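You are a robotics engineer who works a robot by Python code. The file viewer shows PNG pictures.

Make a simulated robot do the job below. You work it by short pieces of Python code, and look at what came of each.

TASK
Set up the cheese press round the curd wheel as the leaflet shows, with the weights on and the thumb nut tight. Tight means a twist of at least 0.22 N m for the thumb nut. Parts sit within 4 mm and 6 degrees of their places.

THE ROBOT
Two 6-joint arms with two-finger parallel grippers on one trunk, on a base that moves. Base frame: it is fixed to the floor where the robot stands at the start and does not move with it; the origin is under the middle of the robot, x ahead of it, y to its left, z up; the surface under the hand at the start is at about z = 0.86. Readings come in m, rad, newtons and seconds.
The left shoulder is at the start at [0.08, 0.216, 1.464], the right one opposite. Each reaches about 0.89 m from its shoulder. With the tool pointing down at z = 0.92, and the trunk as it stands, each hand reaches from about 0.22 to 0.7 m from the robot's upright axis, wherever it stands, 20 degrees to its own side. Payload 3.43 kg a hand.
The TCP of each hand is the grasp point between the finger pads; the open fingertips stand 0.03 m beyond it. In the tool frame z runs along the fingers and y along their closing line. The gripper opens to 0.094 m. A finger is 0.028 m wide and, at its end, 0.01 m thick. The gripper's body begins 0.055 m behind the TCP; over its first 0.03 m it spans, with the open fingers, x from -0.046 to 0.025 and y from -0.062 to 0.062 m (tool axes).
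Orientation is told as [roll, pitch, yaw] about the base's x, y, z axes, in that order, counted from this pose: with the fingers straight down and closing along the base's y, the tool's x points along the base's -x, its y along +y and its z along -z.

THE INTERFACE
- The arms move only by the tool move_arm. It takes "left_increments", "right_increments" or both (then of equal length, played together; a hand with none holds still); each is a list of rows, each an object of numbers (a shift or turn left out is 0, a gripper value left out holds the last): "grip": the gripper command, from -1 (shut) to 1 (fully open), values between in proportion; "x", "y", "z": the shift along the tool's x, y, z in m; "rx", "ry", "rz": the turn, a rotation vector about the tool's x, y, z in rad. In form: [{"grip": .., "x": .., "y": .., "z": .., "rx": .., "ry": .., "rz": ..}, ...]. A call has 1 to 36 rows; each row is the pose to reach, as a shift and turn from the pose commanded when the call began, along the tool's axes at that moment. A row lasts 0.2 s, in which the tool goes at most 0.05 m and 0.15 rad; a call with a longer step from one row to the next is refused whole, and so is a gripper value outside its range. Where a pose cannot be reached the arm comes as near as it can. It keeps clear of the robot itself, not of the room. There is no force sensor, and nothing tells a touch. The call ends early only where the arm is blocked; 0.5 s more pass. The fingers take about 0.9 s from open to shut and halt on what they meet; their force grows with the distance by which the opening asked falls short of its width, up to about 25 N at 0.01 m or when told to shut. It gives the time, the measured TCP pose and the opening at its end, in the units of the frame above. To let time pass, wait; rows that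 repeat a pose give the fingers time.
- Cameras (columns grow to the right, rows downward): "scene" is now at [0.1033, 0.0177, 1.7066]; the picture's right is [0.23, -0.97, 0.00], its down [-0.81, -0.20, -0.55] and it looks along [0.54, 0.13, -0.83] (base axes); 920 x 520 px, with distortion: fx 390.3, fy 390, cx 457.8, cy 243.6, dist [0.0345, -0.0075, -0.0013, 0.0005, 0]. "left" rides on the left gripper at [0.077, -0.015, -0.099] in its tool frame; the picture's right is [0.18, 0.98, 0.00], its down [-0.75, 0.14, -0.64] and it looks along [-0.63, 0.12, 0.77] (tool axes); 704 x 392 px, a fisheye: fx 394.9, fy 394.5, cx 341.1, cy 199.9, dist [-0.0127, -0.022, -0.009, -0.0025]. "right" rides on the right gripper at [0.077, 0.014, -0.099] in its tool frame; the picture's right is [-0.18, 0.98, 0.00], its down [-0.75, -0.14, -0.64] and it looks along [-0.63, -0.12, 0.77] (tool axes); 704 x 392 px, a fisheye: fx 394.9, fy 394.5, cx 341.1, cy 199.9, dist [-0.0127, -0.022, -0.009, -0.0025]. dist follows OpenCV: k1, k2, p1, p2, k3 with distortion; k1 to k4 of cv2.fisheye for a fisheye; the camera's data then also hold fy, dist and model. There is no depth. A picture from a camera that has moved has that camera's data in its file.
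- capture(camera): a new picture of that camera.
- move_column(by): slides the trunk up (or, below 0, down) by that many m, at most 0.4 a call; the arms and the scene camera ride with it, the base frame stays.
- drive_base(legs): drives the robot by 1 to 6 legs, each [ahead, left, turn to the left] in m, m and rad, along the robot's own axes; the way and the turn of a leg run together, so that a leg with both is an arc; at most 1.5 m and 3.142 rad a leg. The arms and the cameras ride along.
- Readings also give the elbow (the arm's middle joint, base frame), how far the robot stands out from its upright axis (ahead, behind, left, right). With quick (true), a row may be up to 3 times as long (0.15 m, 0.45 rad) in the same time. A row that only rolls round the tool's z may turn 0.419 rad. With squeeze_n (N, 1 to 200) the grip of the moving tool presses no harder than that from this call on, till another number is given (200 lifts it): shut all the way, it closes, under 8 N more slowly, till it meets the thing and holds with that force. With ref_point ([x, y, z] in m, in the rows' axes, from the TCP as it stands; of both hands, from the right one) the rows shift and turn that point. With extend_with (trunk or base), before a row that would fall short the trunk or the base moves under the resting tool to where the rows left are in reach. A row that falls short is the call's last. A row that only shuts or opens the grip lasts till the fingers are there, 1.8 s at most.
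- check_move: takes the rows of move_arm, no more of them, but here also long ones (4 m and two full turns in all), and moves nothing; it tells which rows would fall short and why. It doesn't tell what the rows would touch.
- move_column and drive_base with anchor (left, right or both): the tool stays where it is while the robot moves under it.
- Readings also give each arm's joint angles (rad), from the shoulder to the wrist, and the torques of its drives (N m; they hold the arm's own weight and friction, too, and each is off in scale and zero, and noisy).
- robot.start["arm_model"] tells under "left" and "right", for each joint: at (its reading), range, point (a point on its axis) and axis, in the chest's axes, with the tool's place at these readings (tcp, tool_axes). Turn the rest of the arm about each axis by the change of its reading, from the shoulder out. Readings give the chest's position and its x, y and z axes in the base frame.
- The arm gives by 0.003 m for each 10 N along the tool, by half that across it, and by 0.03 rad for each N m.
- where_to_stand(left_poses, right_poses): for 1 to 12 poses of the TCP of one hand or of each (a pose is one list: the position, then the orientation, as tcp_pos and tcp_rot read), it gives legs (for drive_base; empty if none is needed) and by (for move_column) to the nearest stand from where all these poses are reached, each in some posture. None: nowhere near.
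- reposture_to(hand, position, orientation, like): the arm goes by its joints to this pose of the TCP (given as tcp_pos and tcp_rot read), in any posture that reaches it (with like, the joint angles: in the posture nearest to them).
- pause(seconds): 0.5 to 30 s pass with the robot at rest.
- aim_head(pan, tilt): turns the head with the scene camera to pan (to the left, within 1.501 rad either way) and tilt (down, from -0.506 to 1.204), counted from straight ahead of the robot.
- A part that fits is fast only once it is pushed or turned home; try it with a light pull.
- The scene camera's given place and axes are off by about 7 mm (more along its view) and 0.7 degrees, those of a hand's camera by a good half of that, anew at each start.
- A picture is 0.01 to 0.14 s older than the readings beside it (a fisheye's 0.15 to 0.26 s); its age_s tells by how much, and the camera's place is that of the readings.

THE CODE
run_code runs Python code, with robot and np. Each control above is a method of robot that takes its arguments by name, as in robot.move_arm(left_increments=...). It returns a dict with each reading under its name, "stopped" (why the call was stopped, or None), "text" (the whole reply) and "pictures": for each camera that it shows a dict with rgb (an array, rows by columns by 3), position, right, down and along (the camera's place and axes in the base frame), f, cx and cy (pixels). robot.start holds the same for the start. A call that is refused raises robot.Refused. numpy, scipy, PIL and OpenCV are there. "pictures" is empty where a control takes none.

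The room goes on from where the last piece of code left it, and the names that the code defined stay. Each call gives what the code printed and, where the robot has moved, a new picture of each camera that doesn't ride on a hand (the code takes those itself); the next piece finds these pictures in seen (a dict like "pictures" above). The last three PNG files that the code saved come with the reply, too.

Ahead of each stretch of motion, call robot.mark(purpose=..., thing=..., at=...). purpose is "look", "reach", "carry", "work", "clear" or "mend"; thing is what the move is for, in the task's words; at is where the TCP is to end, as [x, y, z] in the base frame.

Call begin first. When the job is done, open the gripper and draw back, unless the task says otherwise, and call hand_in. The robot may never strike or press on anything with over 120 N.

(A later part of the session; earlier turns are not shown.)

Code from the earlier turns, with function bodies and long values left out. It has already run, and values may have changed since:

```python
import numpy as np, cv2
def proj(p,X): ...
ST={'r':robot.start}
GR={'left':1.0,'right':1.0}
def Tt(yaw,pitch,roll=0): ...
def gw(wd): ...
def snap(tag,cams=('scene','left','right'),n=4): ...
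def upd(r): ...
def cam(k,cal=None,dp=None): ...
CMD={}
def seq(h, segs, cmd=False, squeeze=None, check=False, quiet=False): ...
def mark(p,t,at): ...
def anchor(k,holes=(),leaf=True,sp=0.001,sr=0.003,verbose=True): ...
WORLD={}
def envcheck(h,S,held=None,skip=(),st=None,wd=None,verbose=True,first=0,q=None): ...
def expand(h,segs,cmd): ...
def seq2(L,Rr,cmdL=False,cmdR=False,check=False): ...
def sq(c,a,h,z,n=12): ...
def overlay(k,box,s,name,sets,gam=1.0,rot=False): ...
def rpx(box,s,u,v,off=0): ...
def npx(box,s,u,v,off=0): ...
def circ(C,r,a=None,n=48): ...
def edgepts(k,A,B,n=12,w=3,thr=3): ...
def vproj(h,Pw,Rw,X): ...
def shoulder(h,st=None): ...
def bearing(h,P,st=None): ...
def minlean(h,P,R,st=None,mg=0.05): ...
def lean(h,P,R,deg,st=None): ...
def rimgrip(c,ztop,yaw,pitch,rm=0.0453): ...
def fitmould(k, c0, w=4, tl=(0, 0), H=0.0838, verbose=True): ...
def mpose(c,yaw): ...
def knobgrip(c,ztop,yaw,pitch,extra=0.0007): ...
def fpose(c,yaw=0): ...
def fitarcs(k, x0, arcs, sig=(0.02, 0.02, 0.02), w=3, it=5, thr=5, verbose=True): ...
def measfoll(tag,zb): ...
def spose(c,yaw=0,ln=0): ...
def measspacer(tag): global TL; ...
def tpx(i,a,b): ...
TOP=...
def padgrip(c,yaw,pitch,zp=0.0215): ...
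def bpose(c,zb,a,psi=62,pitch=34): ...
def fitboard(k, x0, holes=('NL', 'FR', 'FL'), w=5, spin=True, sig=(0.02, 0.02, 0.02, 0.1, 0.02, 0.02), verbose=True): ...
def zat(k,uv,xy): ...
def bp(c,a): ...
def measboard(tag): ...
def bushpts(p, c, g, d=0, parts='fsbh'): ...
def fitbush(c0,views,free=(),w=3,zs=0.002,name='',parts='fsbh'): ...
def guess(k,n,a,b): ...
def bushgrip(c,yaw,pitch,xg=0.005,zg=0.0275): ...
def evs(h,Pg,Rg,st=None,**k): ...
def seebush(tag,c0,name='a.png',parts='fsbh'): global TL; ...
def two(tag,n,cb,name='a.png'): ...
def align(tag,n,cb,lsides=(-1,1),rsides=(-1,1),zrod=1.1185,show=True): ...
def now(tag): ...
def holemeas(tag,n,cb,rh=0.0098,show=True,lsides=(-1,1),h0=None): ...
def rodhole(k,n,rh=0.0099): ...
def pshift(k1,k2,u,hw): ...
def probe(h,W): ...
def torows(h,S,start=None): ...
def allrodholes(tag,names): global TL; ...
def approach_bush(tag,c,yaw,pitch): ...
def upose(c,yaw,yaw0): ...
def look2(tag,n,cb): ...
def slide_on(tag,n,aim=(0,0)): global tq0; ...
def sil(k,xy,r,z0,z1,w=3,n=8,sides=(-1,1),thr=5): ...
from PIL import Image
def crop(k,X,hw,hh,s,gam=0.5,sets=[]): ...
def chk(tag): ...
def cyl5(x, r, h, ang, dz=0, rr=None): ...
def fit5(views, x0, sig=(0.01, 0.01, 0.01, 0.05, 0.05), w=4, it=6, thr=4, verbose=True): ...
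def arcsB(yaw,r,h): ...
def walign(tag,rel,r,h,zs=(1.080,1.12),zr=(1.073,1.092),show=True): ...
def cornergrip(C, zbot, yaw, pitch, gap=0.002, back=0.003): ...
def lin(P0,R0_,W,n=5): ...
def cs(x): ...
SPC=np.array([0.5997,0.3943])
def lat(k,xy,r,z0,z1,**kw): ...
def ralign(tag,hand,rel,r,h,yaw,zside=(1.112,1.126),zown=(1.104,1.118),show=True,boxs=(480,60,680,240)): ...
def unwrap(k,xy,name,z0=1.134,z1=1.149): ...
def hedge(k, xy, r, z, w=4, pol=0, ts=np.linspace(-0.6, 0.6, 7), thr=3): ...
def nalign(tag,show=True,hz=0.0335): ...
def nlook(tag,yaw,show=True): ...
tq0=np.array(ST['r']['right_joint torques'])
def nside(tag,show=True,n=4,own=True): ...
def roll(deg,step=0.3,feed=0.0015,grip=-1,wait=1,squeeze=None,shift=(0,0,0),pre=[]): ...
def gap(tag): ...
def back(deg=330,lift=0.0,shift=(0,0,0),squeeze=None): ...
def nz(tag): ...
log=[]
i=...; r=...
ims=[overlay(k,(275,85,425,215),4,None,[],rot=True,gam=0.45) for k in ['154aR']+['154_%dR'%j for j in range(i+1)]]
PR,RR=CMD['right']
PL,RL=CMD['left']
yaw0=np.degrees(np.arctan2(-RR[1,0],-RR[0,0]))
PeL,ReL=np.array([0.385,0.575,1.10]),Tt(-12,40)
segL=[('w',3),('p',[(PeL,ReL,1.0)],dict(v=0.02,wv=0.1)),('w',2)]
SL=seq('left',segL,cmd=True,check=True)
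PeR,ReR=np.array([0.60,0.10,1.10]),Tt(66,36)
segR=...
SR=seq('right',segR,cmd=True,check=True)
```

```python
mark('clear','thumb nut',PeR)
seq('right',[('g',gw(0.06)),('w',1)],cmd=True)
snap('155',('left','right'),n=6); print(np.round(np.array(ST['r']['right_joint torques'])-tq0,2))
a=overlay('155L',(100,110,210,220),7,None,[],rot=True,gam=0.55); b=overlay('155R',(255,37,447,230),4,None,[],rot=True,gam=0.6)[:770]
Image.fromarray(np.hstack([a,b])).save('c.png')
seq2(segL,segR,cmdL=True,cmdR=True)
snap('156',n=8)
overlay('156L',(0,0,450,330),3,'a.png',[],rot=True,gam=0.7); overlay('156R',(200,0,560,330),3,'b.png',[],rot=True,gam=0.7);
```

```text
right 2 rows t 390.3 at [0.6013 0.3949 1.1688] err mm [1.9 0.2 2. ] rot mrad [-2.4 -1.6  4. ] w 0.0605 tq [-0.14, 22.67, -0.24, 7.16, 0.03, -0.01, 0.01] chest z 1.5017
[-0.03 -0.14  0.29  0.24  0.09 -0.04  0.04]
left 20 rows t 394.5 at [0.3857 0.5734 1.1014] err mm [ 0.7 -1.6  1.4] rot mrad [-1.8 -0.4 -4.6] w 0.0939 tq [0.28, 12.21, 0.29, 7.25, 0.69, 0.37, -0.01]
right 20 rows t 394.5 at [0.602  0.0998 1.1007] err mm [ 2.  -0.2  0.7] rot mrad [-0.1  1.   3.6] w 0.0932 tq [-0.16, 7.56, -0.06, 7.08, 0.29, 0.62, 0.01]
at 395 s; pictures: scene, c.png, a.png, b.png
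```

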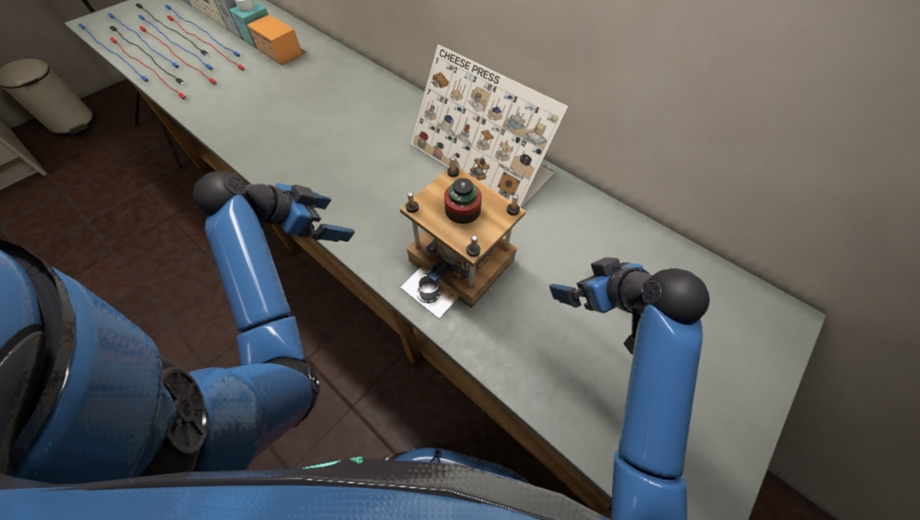

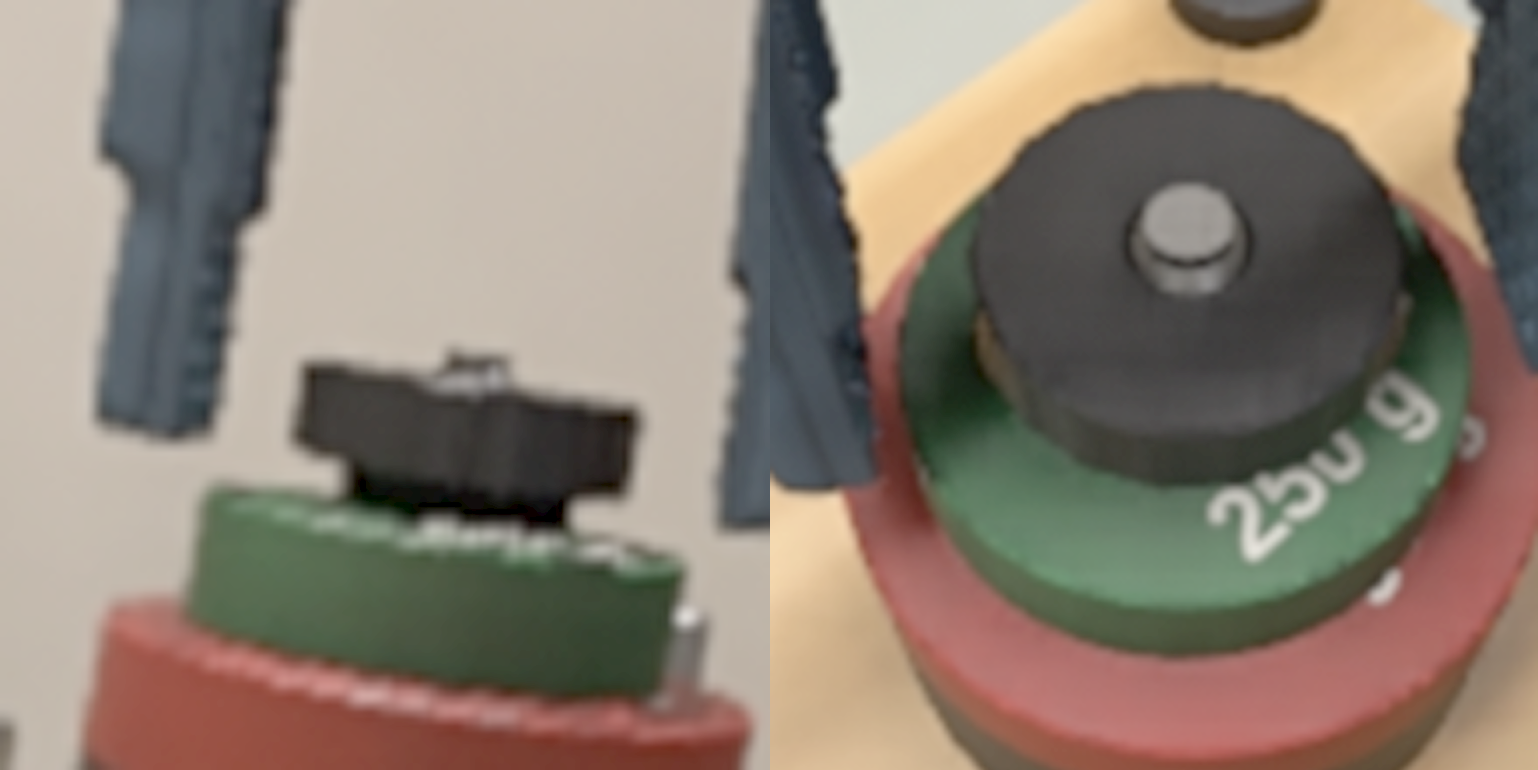

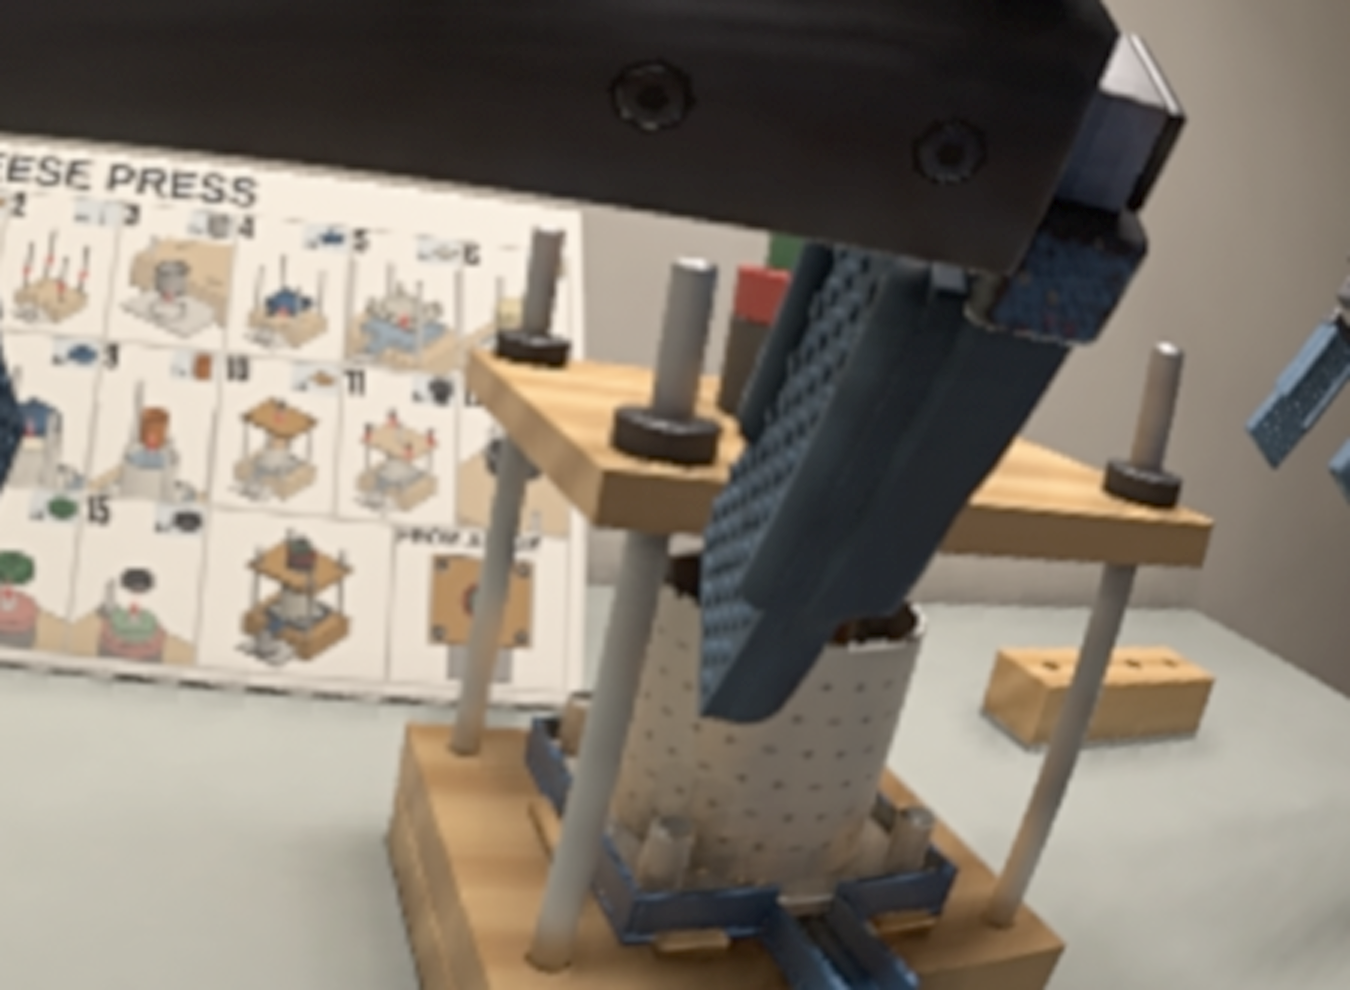

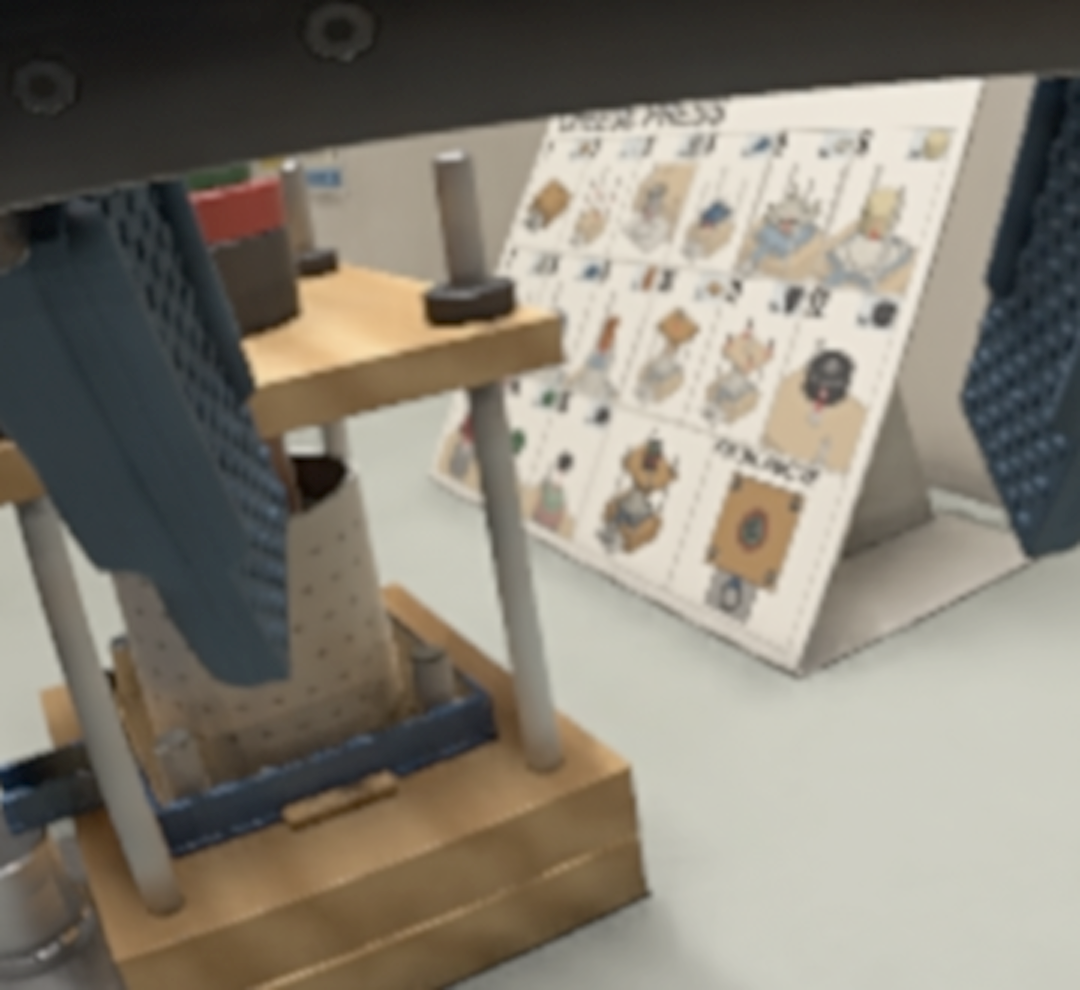

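```python
for k in ('156L','156R'):
    try: anchor(k)
    except Exception as e: print(k,e)
print({k:WORLD[k] for k in ('mould','spacer','cup')})
m=WORLD['mould'][1]; sp=WORLD['spacer'][1]; ctr=np.mean([TOP[n][:2] for n in TOP],0); print('rod centre',ctr)
for k in ('156L','156R'):
    for nm,xy,r_,z0,z1 in (('mould',ctr,m[3],0.975,1.01),('black',ctr,0.0388,1.078,1.098)):
        s,o=sil(k,xy,r_,z0,z1,thr=3); print(k,nm,np.round(s,2),{a:round((v-a*r_)*1e3,1) for a,v in o.items()})
u=np.round(proj(cam('156S'),np.r_[SPC,1.02])).astype(int)
overlay('156S',(u[0]-85,u[1]-80,u[0]+85,u[1]+95),6,'a.png',[],gam=0.75)
sets=[(np.vstack([circ((ctr[0],ctr[1],z),r_,n=40) for z,r_ in ((m[2],m[3]),(1.045,sp[3]))]),(255,0,0)),(np.vstack([circ((TOP[n][0],TOP[n][1],1.0795),0.01375,n=12) for n in TOP]),(0,255,0))]
overlay('156L',(20,20,320,280),4,'b.png',sets,rot=True,gam=0.55); overlay('156R',(370,0,670,290),4,'c.png',sets,rot=True,gam=0.55);
```

```text
156L anchored on 11 [] [ 0.3 -0.3 -0.   0.2  1.9 -0.6] res px 0.09
156R anchored on 14 [] [ 0.1 -0.1 -0.3  2.1 -1.8 -1.1] res px 0.07
{'mould': ('c', (0.6002, 0.3932, 1.0128, 0.048, 0.929)), 'spacer': ('c', (0.6005, 0.3925, 1.053, 0.024, 0.99)), 'cup': ('c', (0.476, 0.3905, 0.907, 0.0247, 0.862))}
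rod centre [0.5992 0.3937]
156L mould [0.49 0.87] {-1: np.float64(1.1), 1: np.float64(-2.1)}
156L black [0.49 0.87] {-1: nan, 1: np.float64(0.9)}
156R mould [-0.99  0.15] {-1: np.float64(-1.0), 1: np.float64(-1.1)}
156R black [-0.99  0.15] {-1: np.float64(-0.8), 1: nan}
at 395 s; pictures: a.png, b.png, c.png
```

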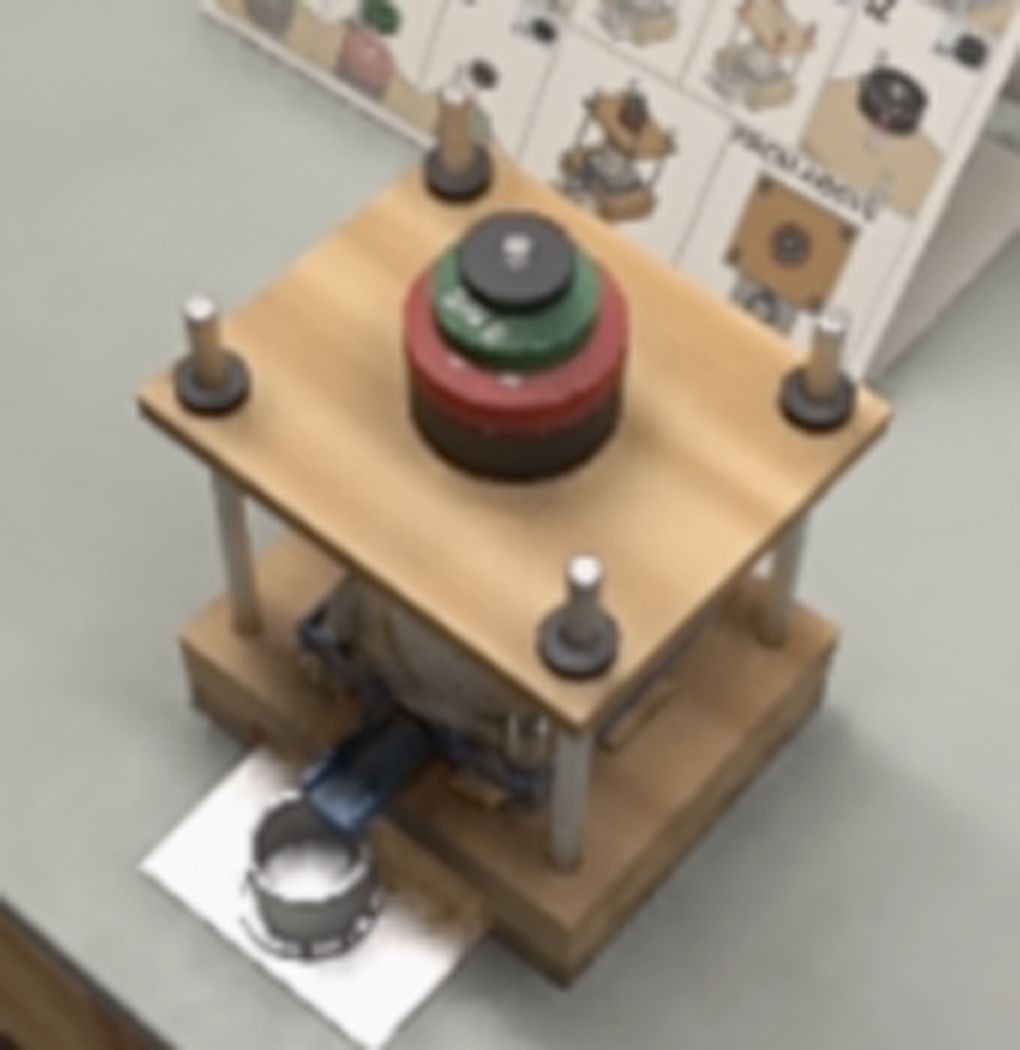

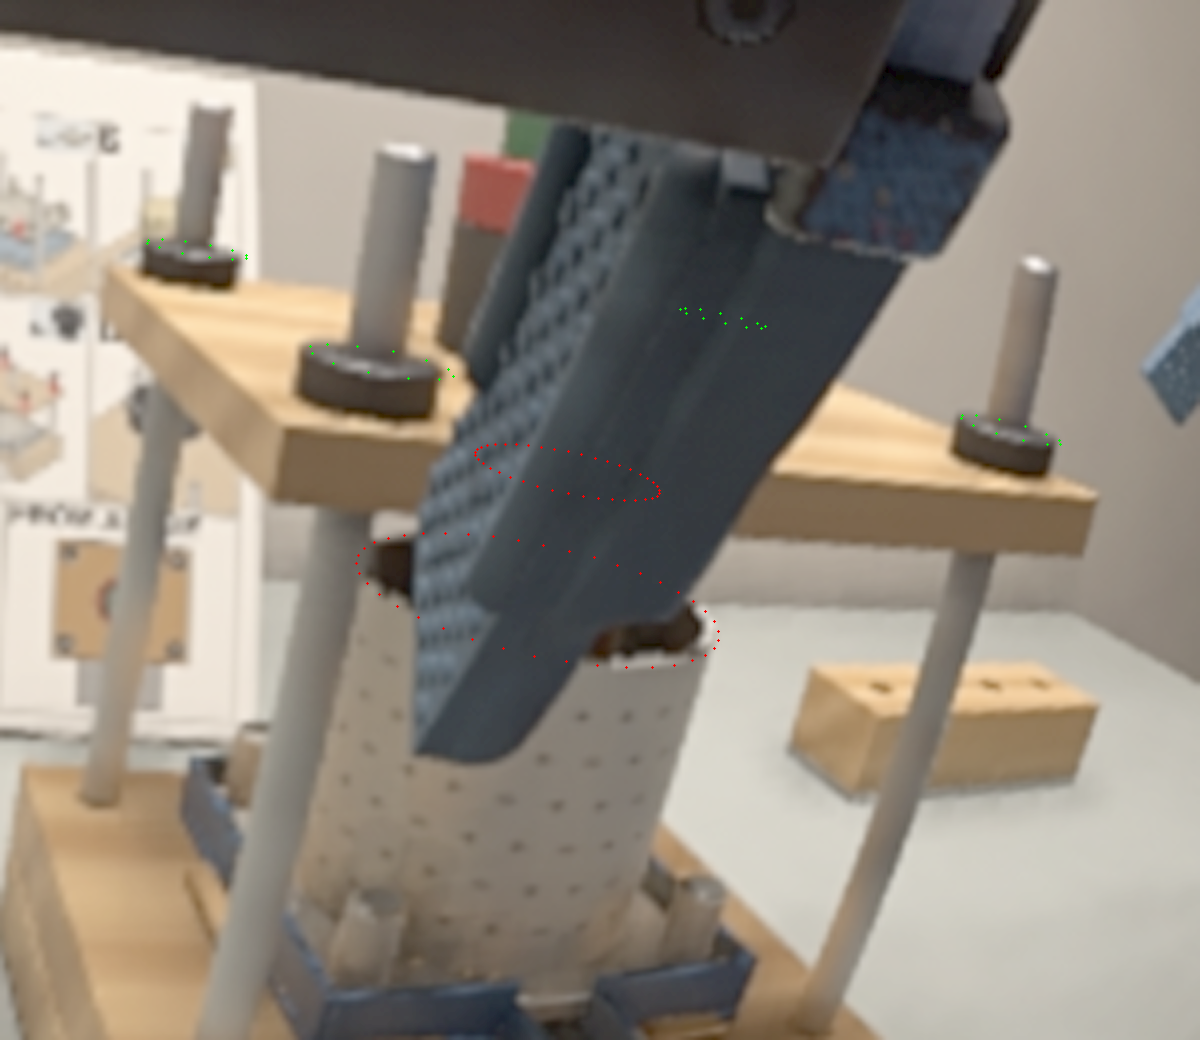

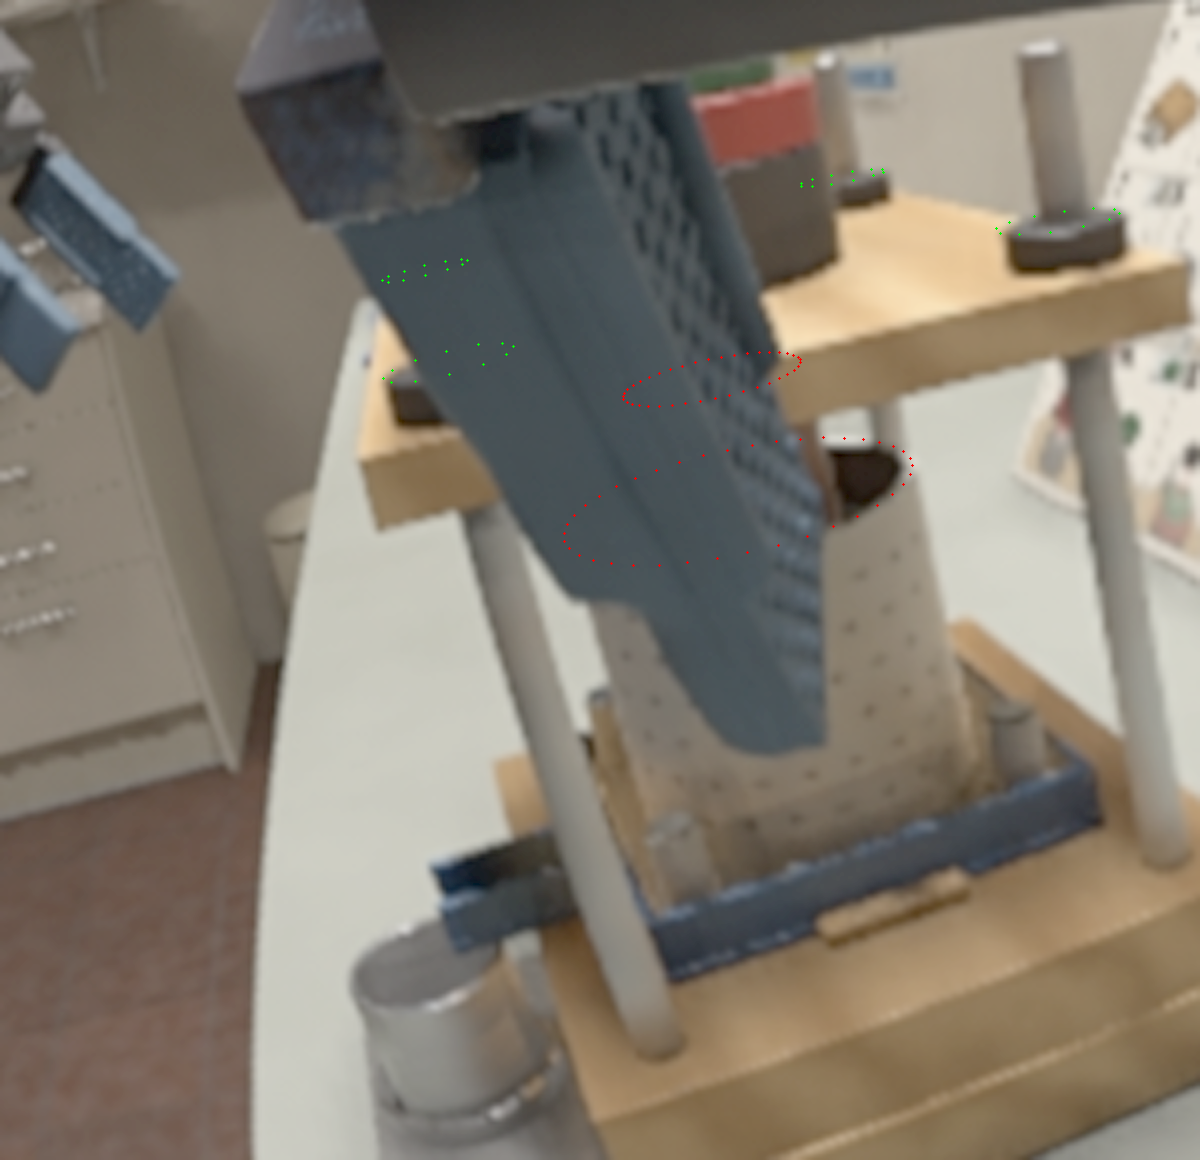

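Request:
hand_in()

```text
Handed in.
```

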